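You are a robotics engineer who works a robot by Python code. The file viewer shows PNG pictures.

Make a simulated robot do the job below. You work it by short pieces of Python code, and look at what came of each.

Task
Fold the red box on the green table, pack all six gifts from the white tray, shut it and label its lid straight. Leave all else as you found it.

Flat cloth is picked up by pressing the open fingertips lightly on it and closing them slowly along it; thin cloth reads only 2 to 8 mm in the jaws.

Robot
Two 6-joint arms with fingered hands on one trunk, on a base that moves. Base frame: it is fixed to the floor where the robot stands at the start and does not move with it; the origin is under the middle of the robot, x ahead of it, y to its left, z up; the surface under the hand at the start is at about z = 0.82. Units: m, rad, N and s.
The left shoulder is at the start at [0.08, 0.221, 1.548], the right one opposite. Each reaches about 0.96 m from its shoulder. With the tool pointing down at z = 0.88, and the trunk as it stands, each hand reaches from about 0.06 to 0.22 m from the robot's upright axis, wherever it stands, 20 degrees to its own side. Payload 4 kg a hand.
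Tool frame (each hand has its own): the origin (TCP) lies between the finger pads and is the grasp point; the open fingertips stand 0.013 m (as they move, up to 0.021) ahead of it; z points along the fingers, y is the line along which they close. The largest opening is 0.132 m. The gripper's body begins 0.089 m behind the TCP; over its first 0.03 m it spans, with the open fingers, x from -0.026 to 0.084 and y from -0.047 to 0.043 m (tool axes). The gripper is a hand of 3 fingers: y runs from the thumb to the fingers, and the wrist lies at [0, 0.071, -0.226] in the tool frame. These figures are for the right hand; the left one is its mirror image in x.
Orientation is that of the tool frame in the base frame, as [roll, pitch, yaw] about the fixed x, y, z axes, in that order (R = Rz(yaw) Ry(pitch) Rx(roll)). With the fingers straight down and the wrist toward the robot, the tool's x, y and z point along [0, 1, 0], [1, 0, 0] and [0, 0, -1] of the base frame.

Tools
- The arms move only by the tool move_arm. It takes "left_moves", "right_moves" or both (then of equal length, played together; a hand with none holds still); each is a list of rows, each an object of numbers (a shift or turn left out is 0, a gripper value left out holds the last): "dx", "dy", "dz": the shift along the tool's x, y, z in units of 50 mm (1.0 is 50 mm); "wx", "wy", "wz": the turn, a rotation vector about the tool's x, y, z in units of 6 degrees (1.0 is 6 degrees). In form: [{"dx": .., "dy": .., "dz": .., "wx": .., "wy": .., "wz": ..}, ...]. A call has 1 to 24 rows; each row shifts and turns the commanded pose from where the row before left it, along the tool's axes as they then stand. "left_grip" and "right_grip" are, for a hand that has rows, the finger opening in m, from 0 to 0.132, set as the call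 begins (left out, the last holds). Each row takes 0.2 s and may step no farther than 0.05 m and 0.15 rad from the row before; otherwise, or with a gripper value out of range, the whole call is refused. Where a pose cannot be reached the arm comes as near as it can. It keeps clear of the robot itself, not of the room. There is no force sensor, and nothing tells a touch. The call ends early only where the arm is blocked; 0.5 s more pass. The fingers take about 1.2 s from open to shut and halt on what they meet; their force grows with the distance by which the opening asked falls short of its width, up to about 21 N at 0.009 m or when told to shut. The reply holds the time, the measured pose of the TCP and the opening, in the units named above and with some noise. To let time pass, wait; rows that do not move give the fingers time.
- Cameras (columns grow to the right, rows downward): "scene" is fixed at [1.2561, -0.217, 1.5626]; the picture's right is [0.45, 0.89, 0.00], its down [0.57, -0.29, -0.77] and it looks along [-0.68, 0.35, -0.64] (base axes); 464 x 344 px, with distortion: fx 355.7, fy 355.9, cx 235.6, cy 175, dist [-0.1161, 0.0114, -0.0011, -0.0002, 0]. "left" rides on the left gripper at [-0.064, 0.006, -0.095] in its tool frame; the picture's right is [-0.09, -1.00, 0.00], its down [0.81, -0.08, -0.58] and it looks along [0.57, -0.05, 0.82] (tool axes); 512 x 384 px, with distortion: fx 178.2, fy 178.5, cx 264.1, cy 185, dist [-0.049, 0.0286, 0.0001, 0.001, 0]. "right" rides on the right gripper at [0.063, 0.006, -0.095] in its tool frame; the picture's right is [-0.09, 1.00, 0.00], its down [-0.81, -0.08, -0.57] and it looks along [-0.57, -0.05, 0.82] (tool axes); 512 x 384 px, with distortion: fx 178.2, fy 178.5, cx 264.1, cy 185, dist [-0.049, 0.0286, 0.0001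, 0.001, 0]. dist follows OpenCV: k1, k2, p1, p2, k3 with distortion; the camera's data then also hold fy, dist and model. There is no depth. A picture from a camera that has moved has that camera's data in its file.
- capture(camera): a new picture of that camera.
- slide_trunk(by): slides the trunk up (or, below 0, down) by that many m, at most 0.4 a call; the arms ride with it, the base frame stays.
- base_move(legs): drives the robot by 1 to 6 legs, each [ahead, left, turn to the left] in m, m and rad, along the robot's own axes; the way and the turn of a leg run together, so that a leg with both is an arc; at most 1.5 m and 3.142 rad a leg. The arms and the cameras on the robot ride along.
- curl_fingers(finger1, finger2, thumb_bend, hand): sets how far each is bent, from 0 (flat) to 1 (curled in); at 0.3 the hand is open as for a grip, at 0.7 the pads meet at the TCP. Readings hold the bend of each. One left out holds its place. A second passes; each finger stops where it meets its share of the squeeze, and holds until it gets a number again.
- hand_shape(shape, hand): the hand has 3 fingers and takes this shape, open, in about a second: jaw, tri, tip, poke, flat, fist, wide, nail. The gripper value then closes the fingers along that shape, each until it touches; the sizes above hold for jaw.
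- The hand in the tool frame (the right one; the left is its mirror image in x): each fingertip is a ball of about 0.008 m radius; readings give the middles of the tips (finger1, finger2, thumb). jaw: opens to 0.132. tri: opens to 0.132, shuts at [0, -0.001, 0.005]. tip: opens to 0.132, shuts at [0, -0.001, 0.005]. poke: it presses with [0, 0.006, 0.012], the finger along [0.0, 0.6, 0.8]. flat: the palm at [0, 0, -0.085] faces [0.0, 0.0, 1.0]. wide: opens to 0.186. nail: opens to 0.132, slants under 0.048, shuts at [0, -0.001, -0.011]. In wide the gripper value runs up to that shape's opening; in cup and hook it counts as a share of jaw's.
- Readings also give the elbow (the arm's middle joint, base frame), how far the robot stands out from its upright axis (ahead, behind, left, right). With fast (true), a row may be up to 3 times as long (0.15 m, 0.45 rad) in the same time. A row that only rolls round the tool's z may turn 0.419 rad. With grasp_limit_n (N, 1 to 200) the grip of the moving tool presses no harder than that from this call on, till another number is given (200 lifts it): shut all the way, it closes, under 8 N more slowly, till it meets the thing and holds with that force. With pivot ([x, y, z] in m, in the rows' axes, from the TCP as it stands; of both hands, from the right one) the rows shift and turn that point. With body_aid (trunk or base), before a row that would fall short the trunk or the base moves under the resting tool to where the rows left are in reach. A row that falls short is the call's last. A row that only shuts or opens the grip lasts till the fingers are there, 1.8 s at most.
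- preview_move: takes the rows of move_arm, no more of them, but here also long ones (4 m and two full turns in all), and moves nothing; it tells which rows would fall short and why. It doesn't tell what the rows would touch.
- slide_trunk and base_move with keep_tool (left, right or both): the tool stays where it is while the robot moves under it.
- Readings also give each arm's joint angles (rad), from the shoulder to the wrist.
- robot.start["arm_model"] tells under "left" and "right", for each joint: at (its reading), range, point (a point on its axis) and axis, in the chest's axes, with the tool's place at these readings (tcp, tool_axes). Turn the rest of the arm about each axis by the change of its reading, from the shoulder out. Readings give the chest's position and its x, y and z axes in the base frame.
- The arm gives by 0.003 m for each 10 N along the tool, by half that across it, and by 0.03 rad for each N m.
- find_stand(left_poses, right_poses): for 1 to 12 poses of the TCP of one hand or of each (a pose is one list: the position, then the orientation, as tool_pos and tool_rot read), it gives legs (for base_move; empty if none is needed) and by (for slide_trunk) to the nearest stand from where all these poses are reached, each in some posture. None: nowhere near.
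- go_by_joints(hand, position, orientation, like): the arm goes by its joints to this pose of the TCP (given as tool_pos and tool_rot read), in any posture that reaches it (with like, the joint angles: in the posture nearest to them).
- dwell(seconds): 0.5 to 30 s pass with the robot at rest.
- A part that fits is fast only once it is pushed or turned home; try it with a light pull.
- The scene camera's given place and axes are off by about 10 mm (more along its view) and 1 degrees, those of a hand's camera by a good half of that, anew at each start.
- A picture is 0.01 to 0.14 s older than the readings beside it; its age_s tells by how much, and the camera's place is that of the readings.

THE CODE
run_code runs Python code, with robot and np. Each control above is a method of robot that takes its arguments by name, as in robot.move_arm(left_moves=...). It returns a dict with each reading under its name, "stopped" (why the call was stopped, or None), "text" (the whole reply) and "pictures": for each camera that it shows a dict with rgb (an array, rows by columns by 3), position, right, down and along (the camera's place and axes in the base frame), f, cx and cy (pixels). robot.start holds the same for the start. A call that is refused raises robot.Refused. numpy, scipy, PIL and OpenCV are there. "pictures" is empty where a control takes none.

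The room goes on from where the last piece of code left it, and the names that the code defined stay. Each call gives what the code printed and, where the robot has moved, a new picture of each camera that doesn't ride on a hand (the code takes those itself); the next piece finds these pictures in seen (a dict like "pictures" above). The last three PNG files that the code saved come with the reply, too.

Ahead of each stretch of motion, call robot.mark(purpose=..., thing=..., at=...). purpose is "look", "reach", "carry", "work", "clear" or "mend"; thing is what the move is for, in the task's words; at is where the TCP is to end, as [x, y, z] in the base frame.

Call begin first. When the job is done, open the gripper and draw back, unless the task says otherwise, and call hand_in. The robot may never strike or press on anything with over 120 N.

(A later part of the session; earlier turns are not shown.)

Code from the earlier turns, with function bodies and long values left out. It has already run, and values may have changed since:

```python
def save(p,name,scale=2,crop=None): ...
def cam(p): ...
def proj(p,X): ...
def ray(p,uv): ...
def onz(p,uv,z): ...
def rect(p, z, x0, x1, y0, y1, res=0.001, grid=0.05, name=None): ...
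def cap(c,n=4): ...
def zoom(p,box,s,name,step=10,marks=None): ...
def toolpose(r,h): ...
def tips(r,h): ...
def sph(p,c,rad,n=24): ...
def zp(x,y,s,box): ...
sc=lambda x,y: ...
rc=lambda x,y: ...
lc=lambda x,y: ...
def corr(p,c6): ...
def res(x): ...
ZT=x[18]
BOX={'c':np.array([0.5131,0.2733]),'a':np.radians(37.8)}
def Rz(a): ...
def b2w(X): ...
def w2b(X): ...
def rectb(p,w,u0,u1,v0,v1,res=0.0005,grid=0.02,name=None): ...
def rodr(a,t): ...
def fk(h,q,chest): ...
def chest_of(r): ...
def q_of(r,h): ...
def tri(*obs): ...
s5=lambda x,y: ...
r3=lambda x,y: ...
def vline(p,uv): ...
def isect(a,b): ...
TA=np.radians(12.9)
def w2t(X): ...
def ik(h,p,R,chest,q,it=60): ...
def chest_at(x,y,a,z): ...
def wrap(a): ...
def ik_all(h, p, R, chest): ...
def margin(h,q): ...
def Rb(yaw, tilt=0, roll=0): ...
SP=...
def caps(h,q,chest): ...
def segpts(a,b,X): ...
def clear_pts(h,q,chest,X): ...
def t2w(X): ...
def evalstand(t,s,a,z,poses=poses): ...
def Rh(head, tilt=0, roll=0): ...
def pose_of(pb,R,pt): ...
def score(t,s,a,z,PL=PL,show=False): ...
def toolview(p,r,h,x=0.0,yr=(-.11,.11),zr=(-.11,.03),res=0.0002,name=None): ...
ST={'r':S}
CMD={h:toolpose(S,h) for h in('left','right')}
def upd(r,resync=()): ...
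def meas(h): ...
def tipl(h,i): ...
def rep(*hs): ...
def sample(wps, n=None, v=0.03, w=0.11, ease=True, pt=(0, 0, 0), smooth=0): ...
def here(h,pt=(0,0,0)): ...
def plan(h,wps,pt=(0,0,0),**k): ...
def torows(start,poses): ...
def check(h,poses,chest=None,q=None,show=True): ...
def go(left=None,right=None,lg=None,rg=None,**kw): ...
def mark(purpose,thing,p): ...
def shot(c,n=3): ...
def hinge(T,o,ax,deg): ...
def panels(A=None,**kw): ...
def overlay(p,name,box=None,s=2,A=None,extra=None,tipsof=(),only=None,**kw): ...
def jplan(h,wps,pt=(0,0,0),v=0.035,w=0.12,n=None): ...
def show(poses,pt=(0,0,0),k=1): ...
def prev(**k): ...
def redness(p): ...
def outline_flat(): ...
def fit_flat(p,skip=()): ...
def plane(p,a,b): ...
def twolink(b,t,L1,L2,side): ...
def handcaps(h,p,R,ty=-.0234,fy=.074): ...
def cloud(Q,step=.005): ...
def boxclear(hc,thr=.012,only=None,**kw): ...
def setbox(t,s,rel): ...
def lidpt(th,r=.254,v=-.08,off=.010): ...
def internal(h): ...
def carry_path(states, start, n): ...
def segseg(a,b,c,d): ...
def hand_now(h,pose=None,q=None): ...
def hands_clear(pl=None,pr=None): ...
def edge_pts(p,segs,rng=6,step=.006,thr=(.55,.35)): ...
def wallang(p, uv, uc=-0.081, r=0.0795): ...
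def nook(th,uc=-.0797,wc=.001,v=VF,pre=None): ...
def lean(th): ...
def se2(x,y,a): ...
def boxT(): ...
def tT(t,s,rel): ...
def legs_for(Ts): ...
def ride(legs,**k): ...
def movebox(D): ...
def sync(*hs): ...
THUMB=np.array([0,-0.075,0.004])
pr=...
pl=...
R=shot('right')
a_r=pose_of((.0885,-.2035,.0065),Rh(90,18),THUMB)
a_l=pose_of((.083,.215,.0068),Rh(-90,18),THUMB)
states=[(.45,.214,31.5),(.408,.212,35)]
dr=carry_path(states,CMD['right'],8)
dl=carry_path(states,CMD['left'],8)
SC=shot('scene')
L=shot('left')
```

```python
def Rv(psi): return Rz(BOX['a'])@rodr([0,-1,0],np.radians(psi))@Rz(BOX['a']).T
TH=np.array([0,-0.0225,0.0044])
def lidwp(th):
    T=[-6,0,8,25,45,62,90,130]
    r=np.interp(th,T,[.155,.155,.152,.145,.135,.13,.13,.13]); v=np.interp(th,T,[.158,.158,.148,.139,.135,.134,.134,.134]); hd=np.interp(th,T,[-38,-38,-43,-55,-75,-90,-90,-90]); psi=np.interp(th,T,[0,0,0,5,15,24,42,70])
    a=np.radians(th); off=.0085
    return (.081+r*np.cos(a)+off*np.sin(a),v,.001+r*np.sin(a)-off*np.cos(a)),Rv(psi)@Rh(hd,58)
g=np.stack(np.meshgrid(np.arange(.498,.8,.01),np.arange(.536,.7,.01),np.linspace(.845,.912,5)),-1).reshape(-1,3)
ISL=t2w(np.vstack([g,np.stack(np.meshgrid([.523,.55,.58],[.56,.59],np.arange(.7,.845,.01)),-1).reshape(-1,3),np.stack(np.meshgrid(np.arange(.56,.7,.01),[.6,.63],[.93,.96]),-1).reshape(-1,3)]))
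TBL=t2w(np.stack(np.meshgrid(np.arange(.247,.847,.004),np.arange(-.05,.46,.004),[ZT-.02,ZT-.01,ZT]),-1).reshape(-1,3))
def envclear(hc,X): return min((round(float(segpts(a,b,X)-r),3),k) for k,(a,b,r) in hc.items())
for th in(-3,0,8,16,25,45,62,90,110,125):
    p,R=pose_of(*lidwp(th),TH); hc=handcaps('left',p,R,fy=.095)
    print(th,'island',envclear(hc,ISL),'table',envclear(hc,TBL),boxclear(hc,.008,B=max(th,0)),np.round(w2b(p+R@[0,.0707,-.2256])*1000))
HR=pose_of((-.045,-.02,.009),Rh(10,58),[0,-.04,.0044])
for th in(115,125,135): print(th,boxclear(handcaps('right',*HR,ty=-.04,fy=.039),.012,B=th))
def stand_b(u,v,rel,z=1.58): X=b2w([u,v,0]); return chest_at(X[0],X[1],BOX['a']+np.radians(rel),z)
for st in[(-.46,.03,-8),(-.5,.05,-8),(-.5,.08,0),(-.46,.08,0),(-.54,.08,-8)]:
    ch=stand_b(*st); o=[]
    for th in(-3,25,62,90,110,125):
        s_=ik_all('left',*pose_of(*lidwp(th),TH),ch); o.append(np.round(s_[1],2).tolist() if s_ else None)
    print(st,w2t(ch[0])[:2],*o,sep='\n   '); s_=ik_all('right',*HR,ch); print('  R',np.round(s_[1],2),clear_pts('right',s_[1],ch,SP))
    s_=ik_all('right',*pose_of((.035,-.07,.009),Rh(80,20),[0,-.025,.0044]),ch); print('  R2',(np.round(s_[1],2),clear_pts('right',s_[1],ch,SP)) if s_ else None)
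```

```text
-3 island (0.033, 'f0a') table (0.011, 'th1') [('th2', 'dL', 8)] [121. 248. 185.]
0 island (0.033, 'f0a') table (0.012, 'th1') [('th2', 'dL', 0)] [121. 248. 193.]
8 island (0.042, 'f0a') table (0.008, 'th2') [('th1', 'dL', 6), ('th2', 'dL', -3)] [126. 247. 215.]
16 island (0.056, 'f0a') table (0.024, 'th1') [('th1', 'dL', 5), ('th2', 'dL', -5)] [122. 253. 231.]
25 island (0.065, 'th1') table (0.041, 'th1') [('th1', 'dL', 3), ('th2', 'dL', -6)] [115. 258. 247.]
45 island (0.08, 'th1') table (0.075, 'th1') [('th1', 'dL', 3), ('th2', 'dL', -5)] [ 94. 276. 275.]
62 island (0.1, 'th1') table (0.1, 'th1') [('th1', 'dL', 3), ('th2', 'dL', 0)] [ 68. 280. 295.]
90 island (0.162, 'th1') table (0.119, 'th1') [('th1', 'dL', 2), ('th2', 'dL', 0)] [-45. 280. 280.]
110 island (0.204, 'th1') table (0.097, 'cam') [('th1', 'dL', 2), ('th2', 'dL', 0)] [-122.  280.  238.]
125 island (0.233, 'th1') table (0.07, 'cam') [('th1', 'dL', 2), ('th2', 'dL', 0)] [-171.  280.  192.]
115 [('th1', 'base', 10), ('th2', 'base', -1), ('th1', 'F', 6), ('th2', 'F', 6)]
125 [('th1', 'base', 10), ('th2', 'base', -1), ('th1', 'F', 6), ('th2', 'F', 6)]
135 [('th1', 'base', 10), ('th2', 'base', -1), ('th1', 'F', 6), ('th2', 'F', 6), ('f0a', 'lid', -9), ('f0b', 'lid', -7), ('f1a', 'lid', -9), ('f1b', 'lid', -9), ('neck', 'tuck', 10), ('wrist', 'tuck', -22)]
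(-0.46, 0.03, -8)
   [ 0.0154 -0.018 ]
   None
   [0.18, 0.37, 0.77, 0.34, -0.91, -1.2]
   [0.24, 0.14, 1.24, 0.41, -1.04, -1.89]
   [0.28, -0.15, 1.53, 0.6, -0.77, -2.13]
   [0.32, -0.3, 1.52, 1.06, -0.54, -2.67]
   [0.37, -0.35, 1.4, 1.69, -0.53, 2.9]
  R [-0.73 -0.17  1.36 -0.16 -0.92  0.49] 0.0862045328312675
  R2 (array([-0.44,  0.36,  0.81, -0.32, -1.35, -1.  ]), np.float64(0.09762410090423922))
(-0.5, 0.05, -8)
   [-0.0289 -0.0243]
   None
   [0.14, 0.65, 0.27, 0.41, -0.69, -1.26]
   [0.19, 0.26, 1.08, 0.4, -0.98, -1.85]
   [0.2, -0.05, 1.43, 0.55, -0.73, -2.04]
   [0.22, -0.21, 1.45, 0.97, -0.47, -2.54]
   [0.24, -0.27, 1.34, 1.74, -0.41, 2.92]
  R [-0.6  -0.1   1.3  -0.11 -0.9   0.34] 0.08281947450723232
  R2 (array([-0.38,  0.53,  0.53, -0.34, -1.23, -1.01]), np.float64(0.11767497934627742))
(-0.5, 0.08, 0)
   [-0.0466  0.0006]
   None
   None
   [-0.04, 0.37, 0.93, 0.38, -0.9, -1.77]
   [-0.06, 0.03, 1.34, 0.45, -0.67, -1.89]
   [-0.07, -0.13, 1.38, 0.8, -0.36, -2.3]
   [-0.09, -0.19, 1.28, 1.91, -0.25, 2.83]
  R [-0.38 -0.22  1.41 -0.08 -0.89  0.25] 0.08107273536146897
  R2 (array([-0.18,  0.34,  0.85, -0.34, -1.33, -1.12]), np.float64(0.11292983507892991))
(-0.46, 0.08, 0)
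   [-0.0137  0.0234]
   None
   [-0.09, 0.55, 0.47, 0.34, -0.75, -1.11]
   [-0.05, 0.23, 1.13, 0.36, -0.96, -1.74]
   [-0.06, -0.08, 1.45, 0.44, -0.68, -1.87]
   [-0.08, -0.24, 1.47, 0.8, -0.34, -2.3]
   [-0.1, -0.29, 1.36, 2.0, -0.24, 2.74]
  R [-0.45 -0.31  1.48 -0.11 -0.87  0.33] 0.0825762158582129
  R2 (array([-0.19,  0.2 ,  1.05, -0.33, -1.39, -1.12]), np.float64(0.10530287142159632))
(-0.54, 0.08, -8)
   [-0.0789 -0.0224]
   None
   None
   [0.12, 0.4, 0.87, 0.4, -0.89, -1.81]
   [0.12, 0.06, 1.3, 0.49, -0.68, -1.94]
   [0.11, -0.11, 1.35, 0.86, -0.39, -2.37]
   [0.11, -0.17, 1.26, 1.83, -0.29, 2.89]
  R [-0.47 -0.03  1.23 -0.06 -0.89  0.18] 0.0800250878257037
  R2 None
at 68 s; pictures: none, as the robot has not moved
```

```python
def lidwp(th,hde=-82,pe=64):
    T=[-6,0,8,25,45,62,90,130]
    r=np.interp(th,T,[.155,.155,.152,.145,.135,.13,.13,.13]); v=np.interp(th,T,[.158,.158,.149,.141,.137,.136,.136,.136]); hd=np.interp(th,T,[-38,-38,-43,-55,-72,hde,hde,hde]); psi=np.interp(th,T,[0,0,0,5,14,22,38,pe])
    a=np.radians(th); off=np.interp(th,[0,25],[.0085,.011])
    return (.081+r*np.cos(a)+off*np.sin(a),v,.001+r*np.sin(a)-off*np.cos(a)),Rv(psi)@Rh(hd,58)
for th in(25,45,62,90,110,125):
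    p,R=pose_of(*lidwp(th),TH); print(th,boxclear(handcaps('left',p,R,fy=.095),.02,B=th))
out=[]
for u in(-.42,-.46,-.5):
 for v in(.0,.04,.08):
  for rel in(-17,-8,0):
   for z in(1.46,1.5,1.53):
    ch=stand_b(u,v,rel,z); m=9;q6=9;ok=True
    for th in(-5,25,62,90,110,125):
        s_=ik_all('left',*pose_of(*lidwp(th),TH),ch)
        if not s_: ok=False;break
        m=min(m,margin('left',s_[1])); q6=min(q6,abs(s_[1][4]))
    if not ok: continue
    c=min((clear_pts('right',s_[1],ch,SP) if s_ else -1) for s_ in(ik_all('right',*HR,ch),ik_all('right',*pose_of((.035,-.07,.009),Rh(80,20),[0,-.025,.0044]),ch)))
    out.append((round(float(min(m,q6,c*8)),2),round(float(m),2),round(float(q6),2),round(float(c),3),u,v,rel,z))
for o in sorted(out,reverse=True)[:12]: print(o)
```

```text
25 [('th1', 'dL', 5), ('th2', 'dL', -4)]
45 [('th2', 'lid', 18), ('th1', 'dL', 5), ('th2', 'dL', -3)]
62 [('th2', 'lid', 17), ('th1', 'dL', 6), ('th2', 'dL', -1)]
90 [('th2', 'lid', 17), ('th1', 'dL', 5), ('th2', 'dL', -1)]
110 [('th2', 'lid', 17), ('f0b', 'lid', 14), ('f0b', 'tuck', 18), ('th1', 'dL', 4), ('th2', 'dL', -2), ('f0a', 'dL', 16), ('f0b', 'dL', 17)]
125 [('th2', 'lid', 17), ('f0a', 'lid', 17), ('f0b', 'lid', 5), ('f0b', 'tuck', 9), ('th1', 'dL', 4), ('th2', 'dL', -2), ('f0a', 'dL', 8), ('f0b', 'dL', 9), ('palm', 'dL', 20)]
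(0.55, 0.64, 0.55, 0.071, -0.5, 0.04, -8, 1.46)
(0.51, 0.52, 0.51, 0.068, -0.5, 0.04, 0, 1.46)
(0.5, 0.55, 0.56, 0.063, -0.46, 0.04, -8, 1.46)
(0.49, 0.49, 0.64, 0.078, -0.5, 0.04, -17, 1.46)
(0.48, 0.66, 0.51, 0.06, -0.46, 0.04, 0, 1.46)
(0.47, 0.62, 0.47, 0.08, -0.5, 0.08, -17, 1.46)
(0.47, 0.5, 0.7, 0.058, -0.5, 0.0, -8, 1.46)
(0.46, 0.55, 0.46, 0.081, -0.46, 0.08, -17, 1.46)
(0.44, 0.49, 0.44, 0.07, -0.46, 0.04, 0, 1.5)
(0.43, 0.51, 0.64, 0.053, -0.5, 0.0, 0, 1.46)
(0.43, 0.43, 0.5, 0.081, -0.5, 0.04, -8, 1.5)
(0.43, 0.43, 0.45, 0.076, -0.42, 0.08, -17, 1.46)
at 68 s; pictures: none, as the robot has not moved
```

```python
STB=(-.48,.04,-12); X=b2w([STB[0],STB[1],0]); Tn=se2(X[0],X[1],BOX['a']+np.radians(STB[2])); Tb=se2(*ST['r']['robot x, y, heading'])
def leg_to(Tn):
    D=np.linalg.inv(se2(*ST['r']['robot x, y, heading']))@Tn; a=np.arctan2(D[1,0],D[0,0]); v=se2(0,0,-a/2)[:2,:2]@D[:2,2]*(1 if abs(a)<1e-6 else (a/2)/np.sin(a/2)); return [round(float(x),4) for x in(v[0],v[1],a)]
print(leg_to(Tn))
Di=Tb@np.linalg.inv(Tn); ai=np.arctan2(Di[1,0],Di[0,0])
TR6=np.array([0,-.04,.0044])
pF,RF=pose_of((-.05,-.02,.04),Rh(10,58),TR6); pN=Rz(ai)@pF+[Di[0,2],Di[1,2],.10]; RN=Rz(ai)@RF; print(w2b(pN))
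CMD['left']=meas('left');CMD['right']=meas('right')
r0=here('right'); pr=sample([r0,(r0[0]+Rz(BOX['a'])@[.006,0,.03],r0[1]),(pN,RN)],smooth=1,n=16)
l0=here('left'); pl=sample([l0,(l0[0]+Rz(BOX['a'])@[.006,0,.035],l0[1]),pose_of((.195,.19,.07),Rh(-38,58),TH)],smooth=1,n=16)
check('left',pl);check('right',pr);hands_clear(pl[::3],pr[::3]);prev(left=pl);prev(right=pr)
print([envclear(handcaps('left',p,R,ty=-.075),ISL) for p,R in pl[::3]]); show(pl,THUMB,2)
```

```text
[-0.164, -0.0415, 0.0937]
[ 0.129  -0.0599  0.1763]
left 16 rows: ik err 0.0000 margin 0.48 max step 0.05 stand clear 0.343 (row 0) min|q6| 1.13 end q [ 0.52 -0.28  1.6   0.27 -1.13 -0.97]
right 16 rows: ik err 0.0000 margin 0.48 max step 0.16 stand clear 0.058 (row 0) min|q6| 1.30 end q [-0.73 -0.2   1.79 -0.11 -1.3   0.36]
hands clear (0.111, 1, 'f1b', 'f0b')
every row is in reach
left 
every row is in reach
right 
[(0.14, 'pack'), (0.143, 'pack'), (0.133, 'th2'), (0.107, 'f0b'), (0.08, 'f0b'), (0.065, 'f0b')]
[[86, 213, 21], [94, 214, 41], [104, 216, 38], [114, 217, 34], [126, 216, 31], [139, 214, 29], [154, 212, 27], [168, 208, 26]]
at 68 s; pictures: scene
```

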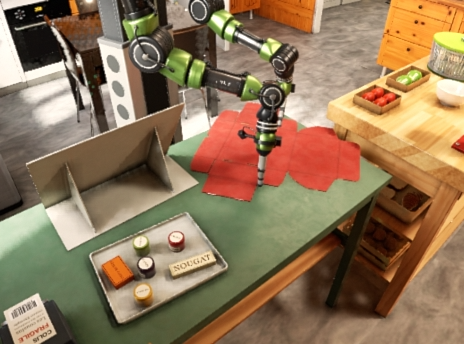

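```python
mark('reach','red box: wing of the lid',pl[-1][0])
go(left=pl,right=pr,rg=0.064)
r=robot.curl_fingers(finger1=0.14,finger2=0.14,thumb_bend=0.62,hand='left'); upd(r)
ride([leg_to(Tn)],keep_tool='left')
r=robot.slide_trunk(by=-0.10,keep_tool='left'); upd(r,('left','right')); sync(); rep()
SC=shot('scene'); overlay(SC,'c.png',(160,70,400,240),5,tipsof=('left','right'))
L=shot('left'); overlay(L,'a.png',None,2,tipsof=('left',)); R=shot('right'); overlay(R,'b.png',None,2,tipsof=('right',))
```

```text
left tcp(box) [199.5 190.4  88.8] err [0.5 0.5 0.4] [0. 0. 0.] open 0.0987 bend [0.14, 0.14, 0.62] q [ 0.31  0.14  1.46  0.22 -1.38 -0.77]
    tips(box) [[228.8, 154.5, 166.2], [243.2, 172.0, 166.1], [192.0, 195.6, 66.9]] local [[-11.6, 89.4, -3.0], [11.0, 90.0, -2.3], [-0.1, -23.4, 4.0]]
right tcp(box) [-32.9 -16.4  74.3] err [0.6 0.2 0.1] [0. 0. 0.] open 0.0643 bend [0.51, 0.51, 0.51] q [-0.73 -0.22  1.8  -0.1  -1.29  0.35]
    tips(box) [[-9.6, 0.3, 106.1], [-5.8, -24.3, 105.6], [-51.3, -18.7, 37.8]] local [[12.4, 40.7, 5.2], [-12.5, 40.0, 4.7], [0.8, -40.8, 3.7]]
t 80.3 chest [0.0021, -0.0232, 1.4827] base [0.0001, -0.0257, 0.628]
at 80 s; pictures: scene, c.png, a.png, b.png
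```

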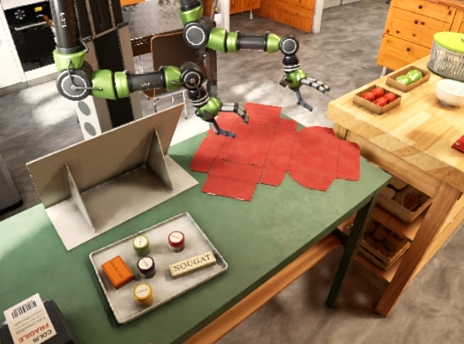

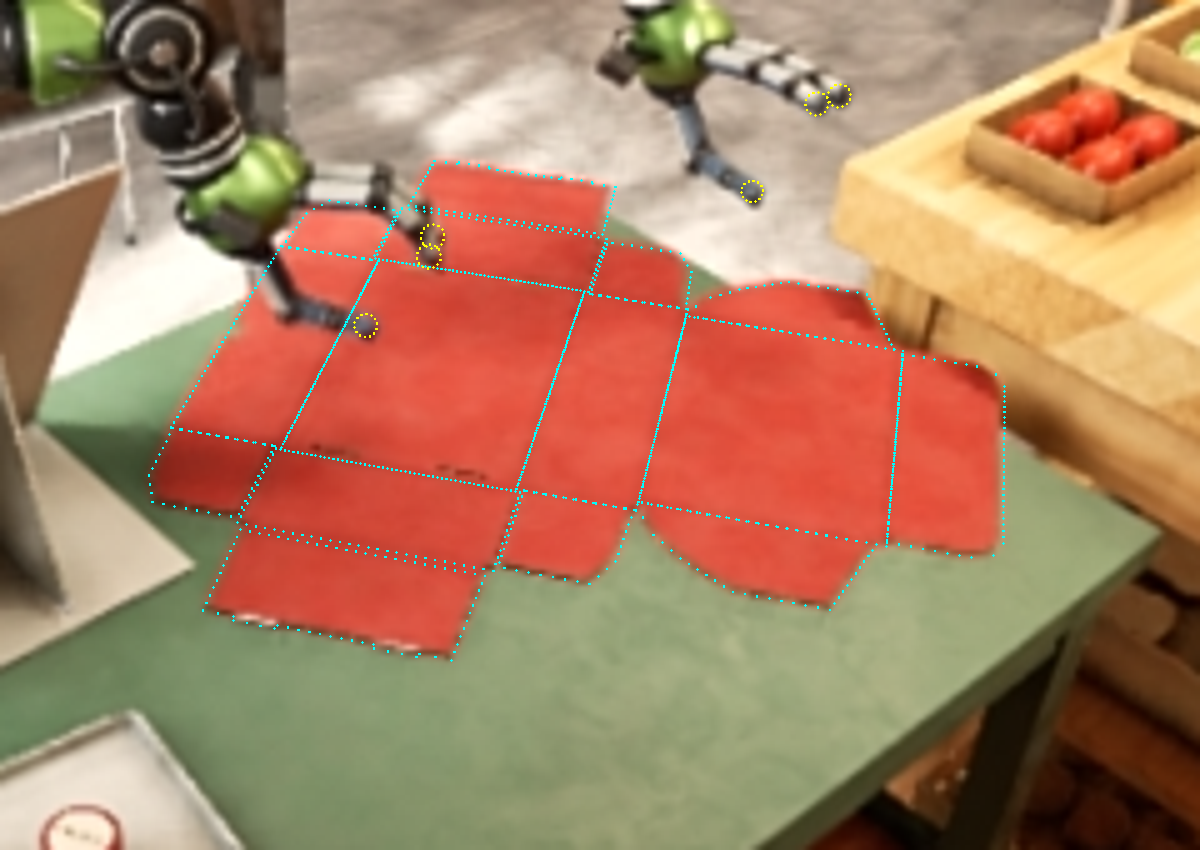

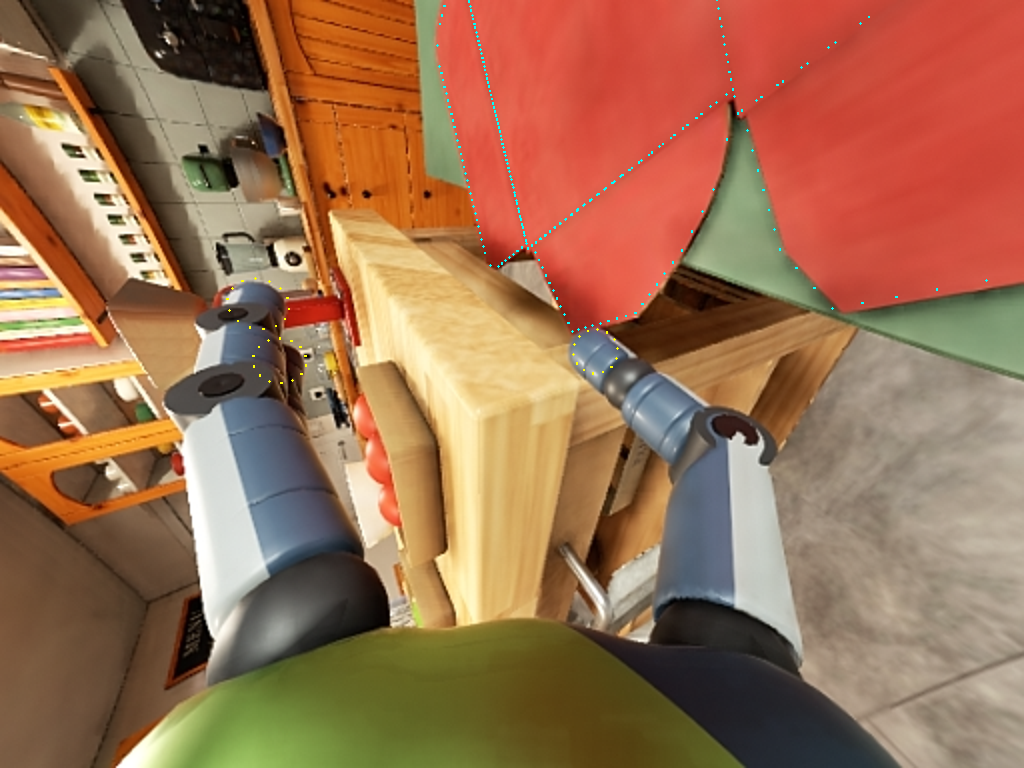

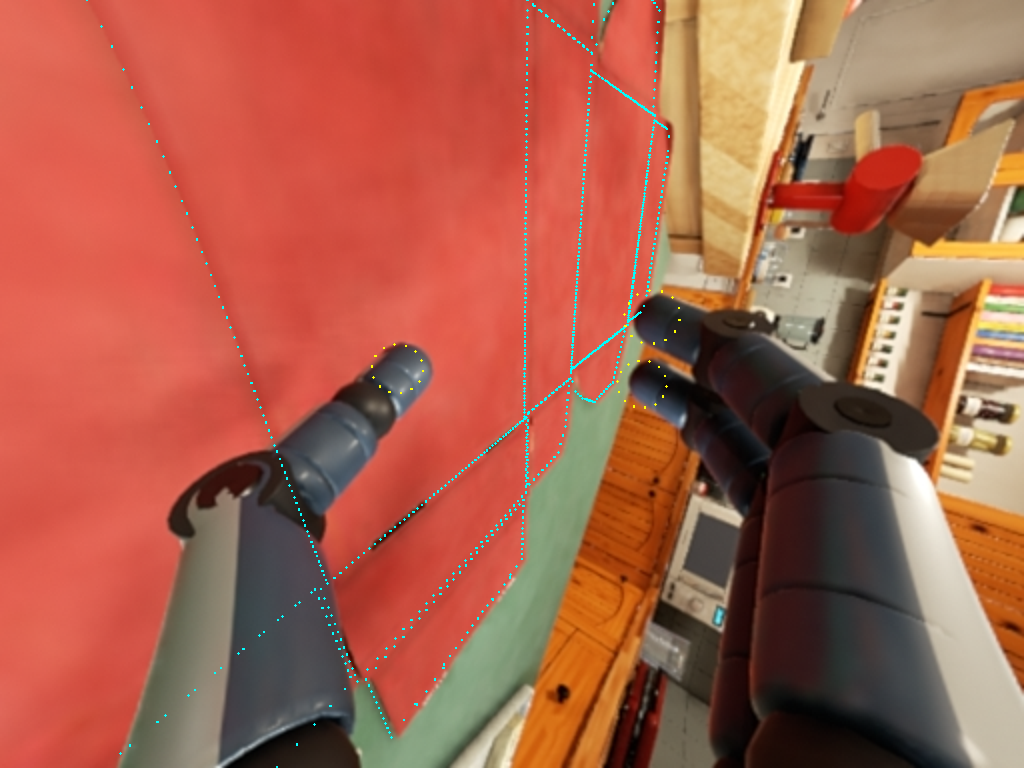

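```python
TH=np.array([0,-0.0234,0.004]); TR6=np.array([0,-.0405,.004])
pr=plan('right',[((-.045,-.02,.02),Rh(10,58)),((-.045,-.02,.0055),Rh(10,58))],pt=TR6,n=5)
pl=plan('left',[((.199,.188,.01),Rh(-38,58)),((.201,.186,-.0135),Rh(-38,58)),((.236,.159,-.0135),Rh(-38,58))],pt=TH,n=9,v=.015)
print([envclear(handcaps('left',p,R,fy=.09),TBL) for p,R in pl],[envclear(handcaps('left',p,R,fy=.09),ISL) for p,R in pl[-2:]]); check('left',pl); check('right',pr)
mark('reach','red box: under the wing of the lid',pl[-1][0])
go(left=pl,right=pr); rep()
L=shot('left'); overlay(L,'a.png',(200,0,450,260),4,tipsof=('left',))
```

```text
[(0.054, 'th1'), (0.042, 'th1'), (0.028, 'th1'), (0.018, 'th1'), (0.015, 'th1'), (0.014, 'th1'), (0.014, 'th1'), (0.013, 'th1'), (0.012, 'th1')] [(0.032, 'f0a'), (0.032, 'f0a')]
left 9 rows: ik err 0.0000 margin 0.66 max step 0.08 stand clear 0.369 (row 8) min|q6| 1.04 end q [ 0.23  0.34  0.94  0.23 -1.04 -0.78]
right 5 rows: ik err 0.0000 margin 0.74 max step 0.03 stand clear 0.082 (row 4) min|q6| 1.19 end q [-0.72 -0.18  1.67 -0.11 -1.19  0.37]
left tcp(box) [242.2 153.4   8.9] err [-0.9 -0.   0.4] [0.  0.  0.1] open 0.0987 bend [0.14, 0.14, 0.62] q [ 0.22  0.32  0.97  0.22 -1.06 -0.77]
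    tips(box) [[270.5, 116.7, 86.3], [285.1, 134.0, 86.4], [235.0, 158.9, -13.1]] local [[-11.6, 89.4, -3.0], [11.0, 90.0, -2.3], [-0.1, -23.4, 4.0]]
right tcp(box) [-27.8 -15.5  45.9] err [-0.6  1.3  3.9] [-0.2  0.3 -0. ] open 0.0601 bend [0.51, 0.51, 0.53] q [-0.73 -0.19  1.69 -0.11 -1.21  0.37]
    tips(box) [[-4.2, 1.3, 77.5], [-0.7, -23.4, 77.2], [-43.4, -18.7, 12.2]] local [[12.4, 40.7, 5.2], [-12.5, 40.0, 4.7], [-0.3, -37.0, 4.6]]
t 82.7 chest [0.0003, -0.0247, 1.4827] base [0.0002, -0.0257, 0.628]
at 83 s; pictures: scene, a.png
```

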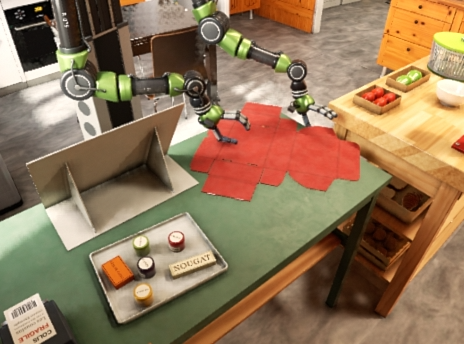

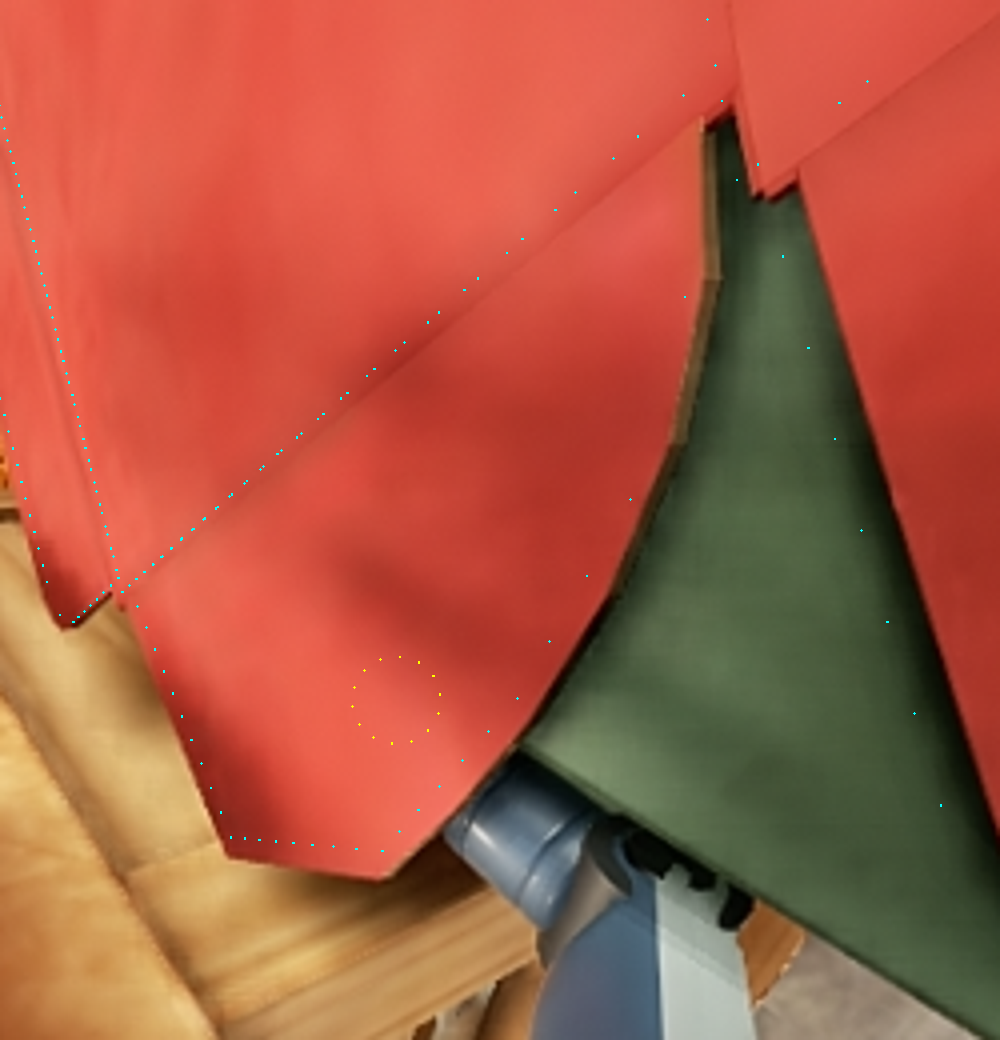

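```python
pl=plan('left',[lidwp(th) for th in(0,4,8,14,20,25,30,35)],pt=TH,n=9); check('left',pl)
mark('work','red box: fold up the back wall with the lid',pl[-1][0])
go(left=pl); rep()
SC=shot('scene'); overlay(SC,'c.png',(160,40,400,240),5,tipsof=('left','right'),B=35)
L=shot('left'); overlay(L,'a.png',None,2,tipsof=('left',),B=35); R=shot('right'); overlay(R,'b.png',None,2,B=35)
```

```text
left 9 rows: ik err 0.0000 margin 0.74 max step 0.07 stand clear 0.369 (row 1) min|q6| 1.07 end q [ 0.27  0.23  1.31  0.32 -1.27 -1.25]
left tcp(box) [201.2 129.2  95.7] err [-1.1 -1.7  1.1] [ 0.1 -0.2 -0.2] open 0.0987 bend [0.14, 0.14, 0.61] q [ 0.27  0.21  1.34  0.31 -1.28 -1.25]
    tips(box) [[197.5, 83.9, 173.6], [217.8, 93.1, 177.2], [200.8, 137.0, 75.1]] local [[-11.6, 89.4, -3.0], [11.0, 90.0, -2.3], [0.0, -21.8, 3.4]]
right tcp(box) [-25.9 -15.   48.9] err [1.3 1.9 6.9] [-0.2  0.1  0.1] open 0.0636 bend [0.51, 0.51, 0.51] q [-0.73 -0.19  1.7  -0.11 -1.22  0.37]
    tips(box) [[-2.5, 1.9, 80.6], [1.1, -22.8, 80.3], [-43.7, -18.1, 12.2]] local [[12.4, 40.7, 5.2], [-12.5, 40.0, 4.7], [0.2, -40.7, 4.2]]
t 85.2 chest [0.0004, -0.0243, 1.4827] base [0.0002, -0.0257, 0.628]
at 85 s; pictures: scene, c.png, a.png, b.png
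```

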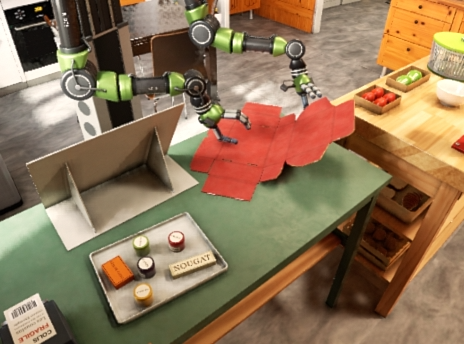

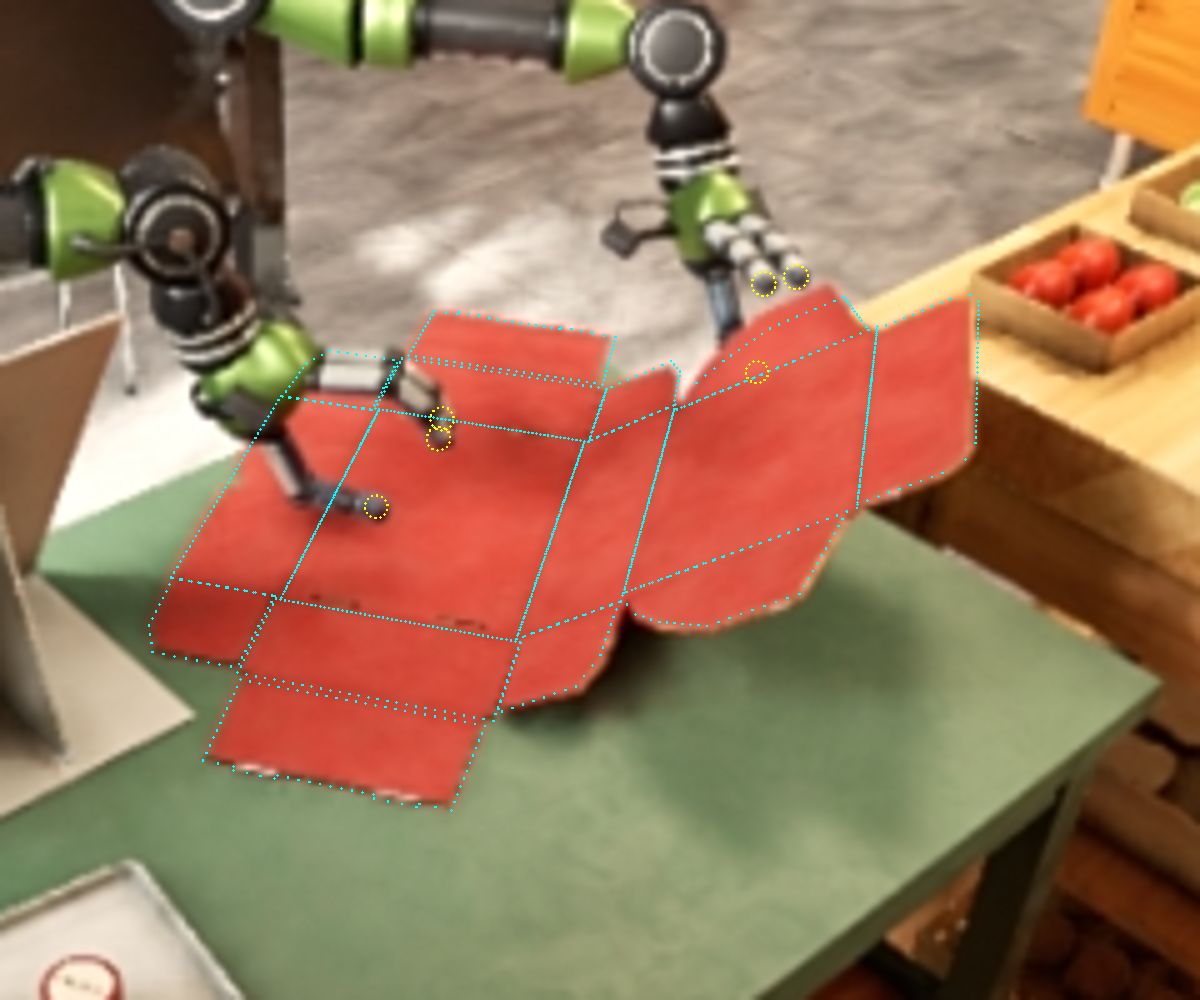

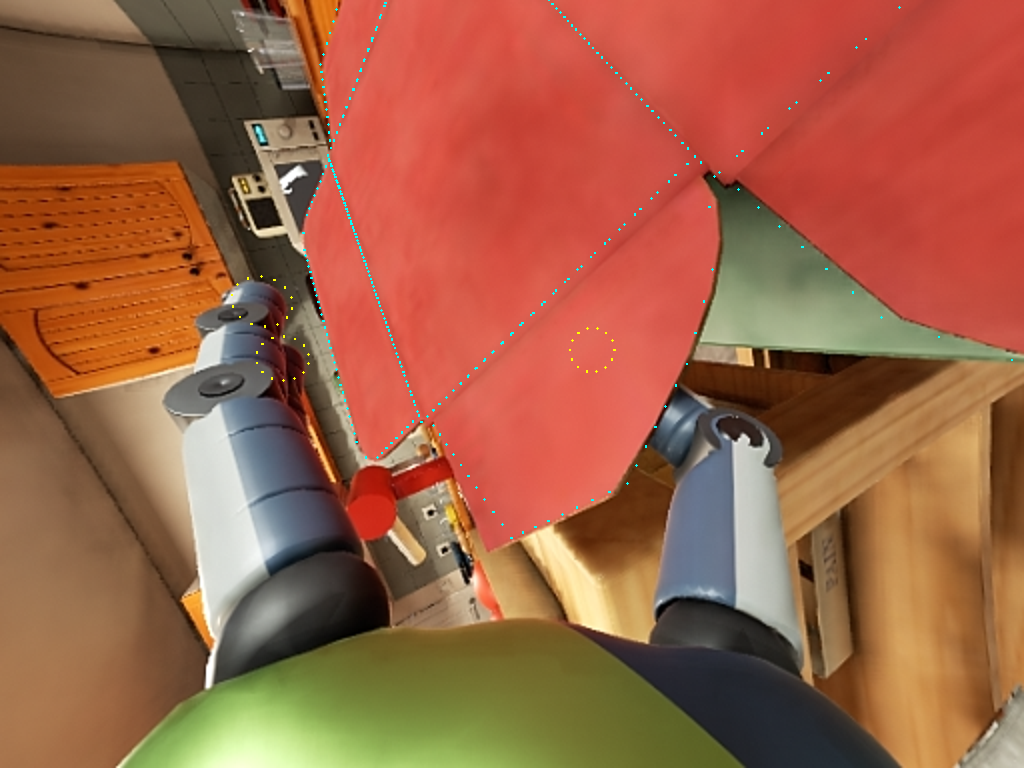

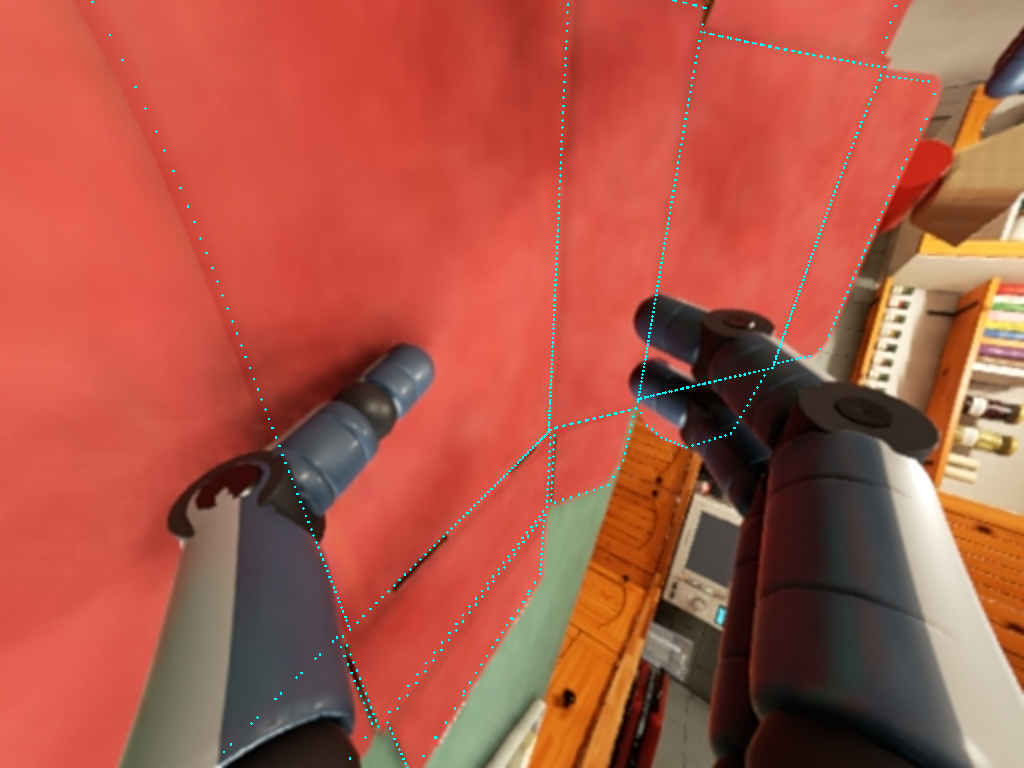

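```python
print(internal('right')@Rz(BOX['a']),internal('left')@Rz(BOX['a']))
print(ST['r']['text'][:600])
```

```text
[-0.0001  0.0004  0.0003] [-0.      0.0001 -0.0002]
clock: 85.2
left_tool_pos: [0.3908, 0.5359, 0.915]
left_tool_rot: [2.054, -0.152, 1.295]
left_opening: 0.0987
left_shape: fingers
left_bend: [0.14, 0.14, 0.61]
left_fingertips: [[-0.0116, 0.0894, -0.003], [0.011, 0.09, -0.0023], [0.0, -0.0218, 0.0034]]
left_joint angles: [0.269, 0.213, 0.0, 1.344, 0.314, -1.276, -1.25]
left_elbow: [0.0086, 0.2929, 1.1246]
right_tool_pos: [0.344, 0.271, 0.8682]
right_tool_rot: [2.131, 0.003, 2.577]
right_opening: 0.0636
right_shape: jaw
right_bend: [0.51, 0.51, 0.51]
right_fingertips: [[0.0124, 0.0407, 0.0052], [-0.0125, 0.04, 0.0047], [0.0002, -0.0407, 0.0042]
at 85 s; pictures: scene
```

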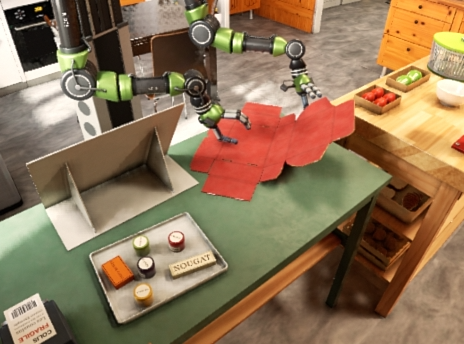

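```python
pl=plan('left',[lidwp(th) for th in range(40,111,5)],pt=TH,n=16); check('left',pl); hands_clear(pl[::3]+pl[-1:]); prev(left=pl)
mark('work','red box: fold up the back wall with the lid',pl[-1][0])
go(left=pl); rep()
SC=shot('scene'); overlay(SC,'c.png',(160,20,400,240),5,tipsof=('left','right'),B=108)
L=shot('left'); overlay(L,'a.png',None,2,tipsof=('left',),B=108); R=shot('right'); overlay(R,'b.png',None,2,B=108)
```

```text
left 16 rows: ik err 0.0000 margin 0.69 max step 0.09 stand clear 0.372 (row 0) min|q6| 0.74 end q [ 0.38 -0.37  1.87  0.7  -0.74 -2.1 ]
hands clear (0.08, 5, 'f1b', 'f0a')
every row is in reach
left 
left tcp(box) [ 30.6 127.  141.7] err [-0.  -0.1 -0. ] [-0.  -0.1 -0.1] open 0.0979 bend [0.14, 0.14, 0.63] q [ 0.38 -0.38  1.88  0.71 -0.74 -2.1 ]
    tips(box) [[-33.0, 81.1, 186.2], [-19.0, 83.3, 203.8], [45.7, 135.1, 127.5]] local [[-11.6, 89.4, -3.0], [11.0, 90.0, -2.3], [-0.4, -21.9, 4.0]]
right tcp(box) [-25.9 -14.9  49.4] err [1.3 2.  7.4] [-0.2 -0.1  0.1] open 0.0639 bend [0.51, 0.51, 0.51] q [-0.72 -0.18  1.7  -0.12 -1.22  0.37]
    tips(box) [[-2.5, 2.0, 81.1], [1.0, -22.6, 80.9], [-43.6, -18.0, 12.6]] local [[12.4, 40.7, 5.2], [-12.5, 40.0, 4.7], [0.2, -40.7, 4.2]]
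t 89.0 chest [-0.0009, -0.0258, 1.482] base [0.0002, -0.0257, 0.628]
at 89 s; pictures: scene, c.png, a.png, b.png
```

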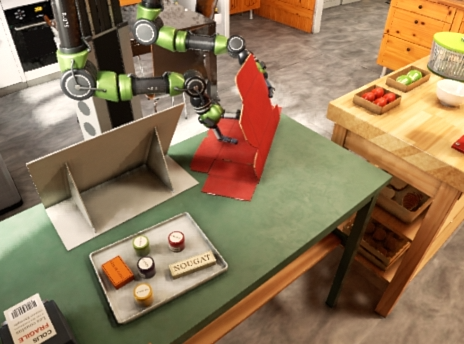

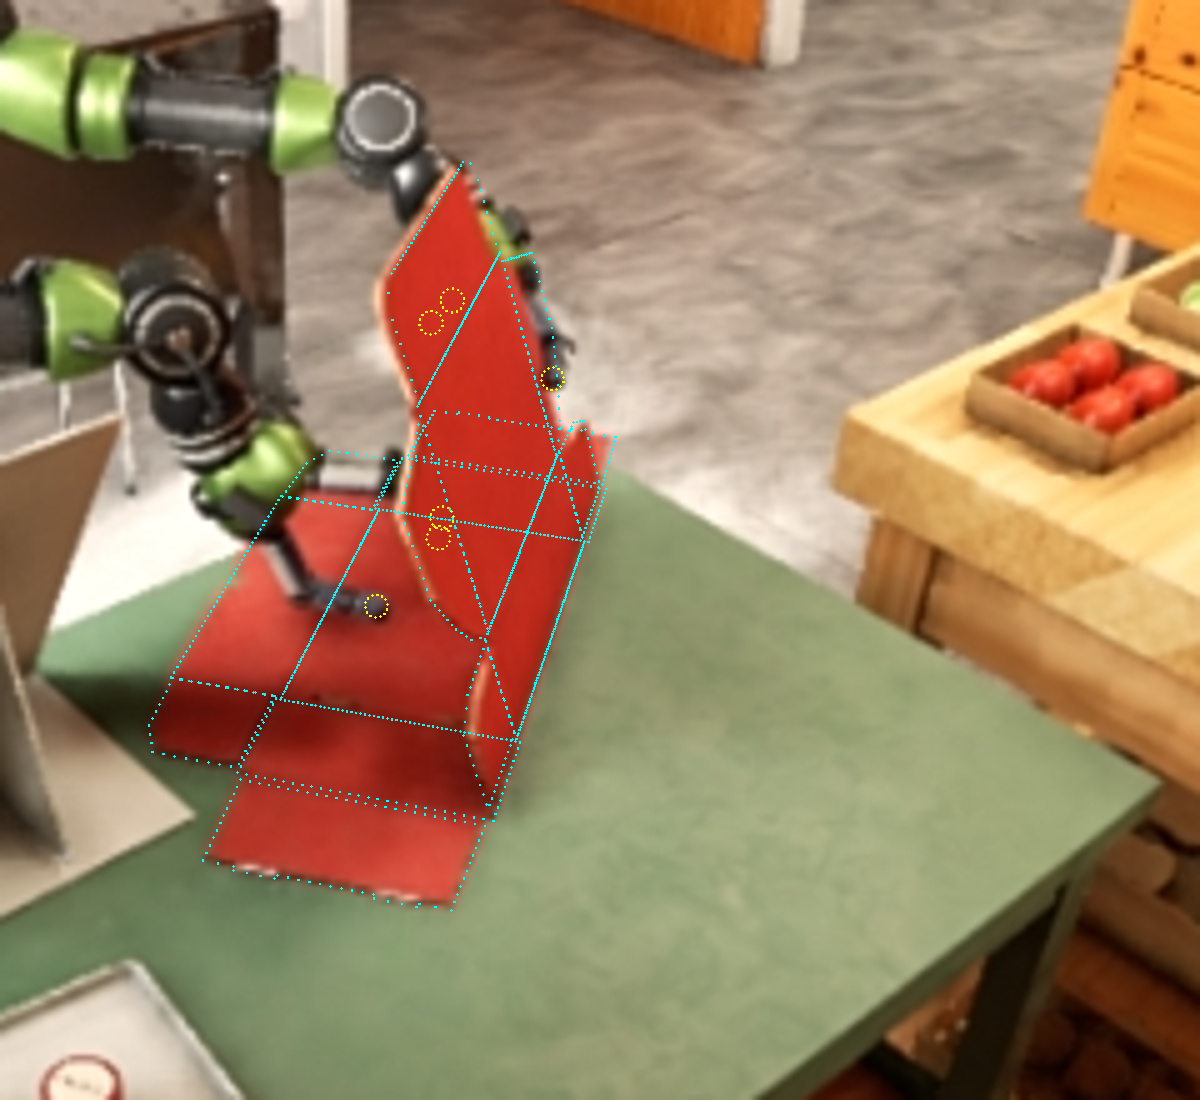

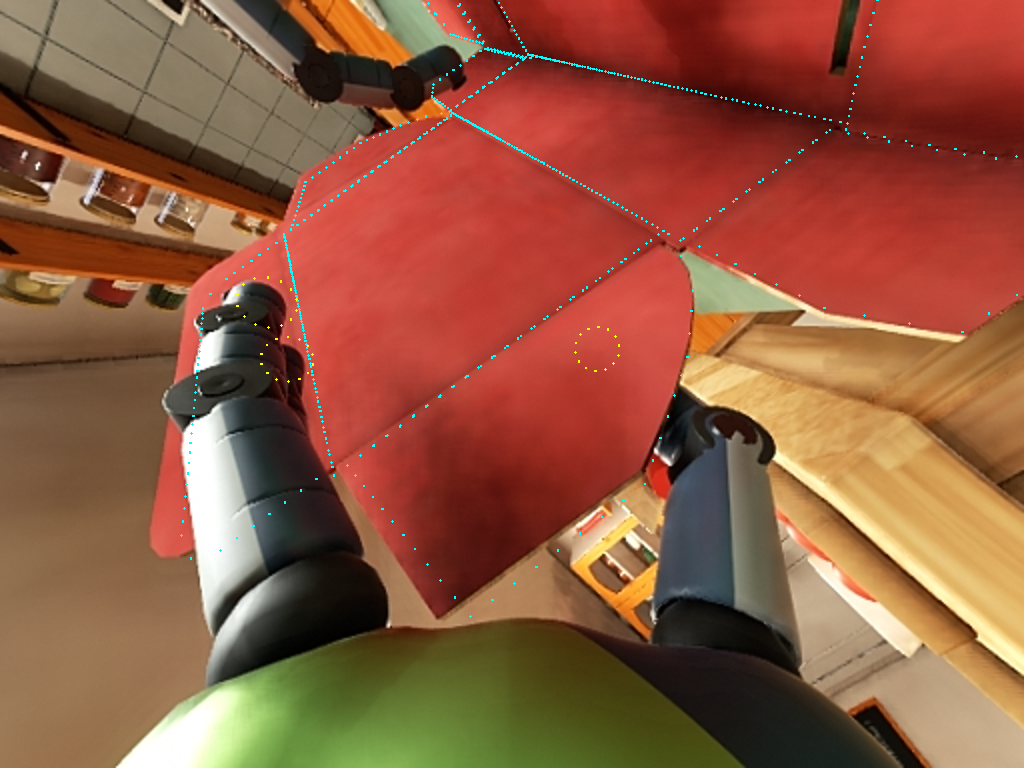

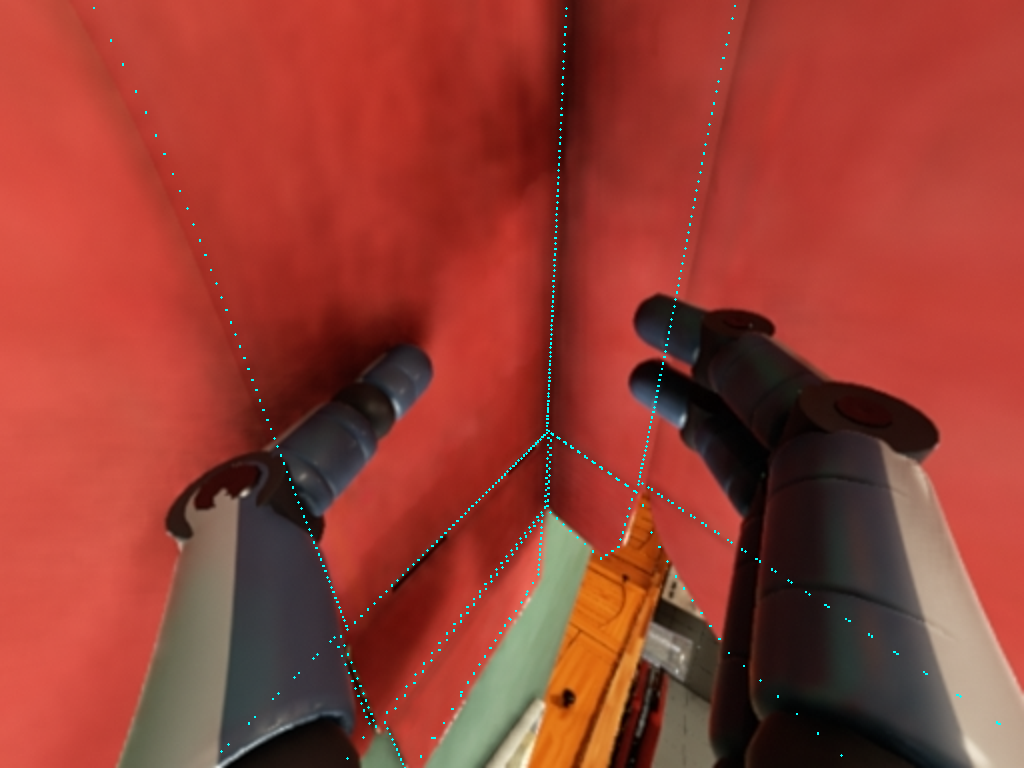

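```python
def lidwp2(th,psi,v=.136,r=.13):
    a=np.radians(th); off=.011
    return (.081+r*np.cos(a)+off*np.sin(a),v,.001+r*np.sin(a)-off*np.cos(a)),Rv(psi)@Rh(-82,58)
w=lidwp2(86,62)
for B in(86,92,98): print(B,boxclear(handcaps('left',*pose_of(*w,TH),fy=.09),.015,B=B))
pl=plan('left',[lidwp2(98,58),w],pt=TH,n=6); check('left',pl)
mark('work','red box: let the back wall spring back',pl[-1][0])
go(left=pl); rep('left')
SC=shot('scene'); overlay(SC,'c.png',(160,20,400,240),5,tipsof=('left','right'),B=90)
L=shot('left'); overlay(L,'a.png',None,2,tipsof=('left',),B=90)
```

```text
86 [('th1', 'dL', 6), ('th2', 'dL', 0)]
92 [('th1', 'dL', 12), ('th2', 'dL', 13)]
98 []
left 6 rows: ik err 0.0000 margin 0.61 max step 0.07 stand clear 0.381 (row 0) min|q6| 0.55 end q [ 0.36 -0.26  1.69  0.97 -0.55 -2.39]
left tcp(box) [ 81.9 126.5 140.5] err [-0.4 -0.6 -0.8] [-0.1  0.1 -0. ] open 0.0963 bend [0.14, 0.14, 0.64] q [ 0.36 -0.26  1.7   0.98 -0.55 -2.4 ]
    tips(box) [[11.1, 80.6, 172.4], [21.5, 82.9, 192.3], [99.5, 132.5, 130.5]] local [[-11.6, 89.4, -3.0], [11.0, 90.0, -2.3], [0.4, -20.4, 5.6]]
t 91.5 chest [-0.0009, -0.0261, 1.482] base [0.0002, -0.0257, 0.628]
at 91 s; pictures: scene, c.png, a.png
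```

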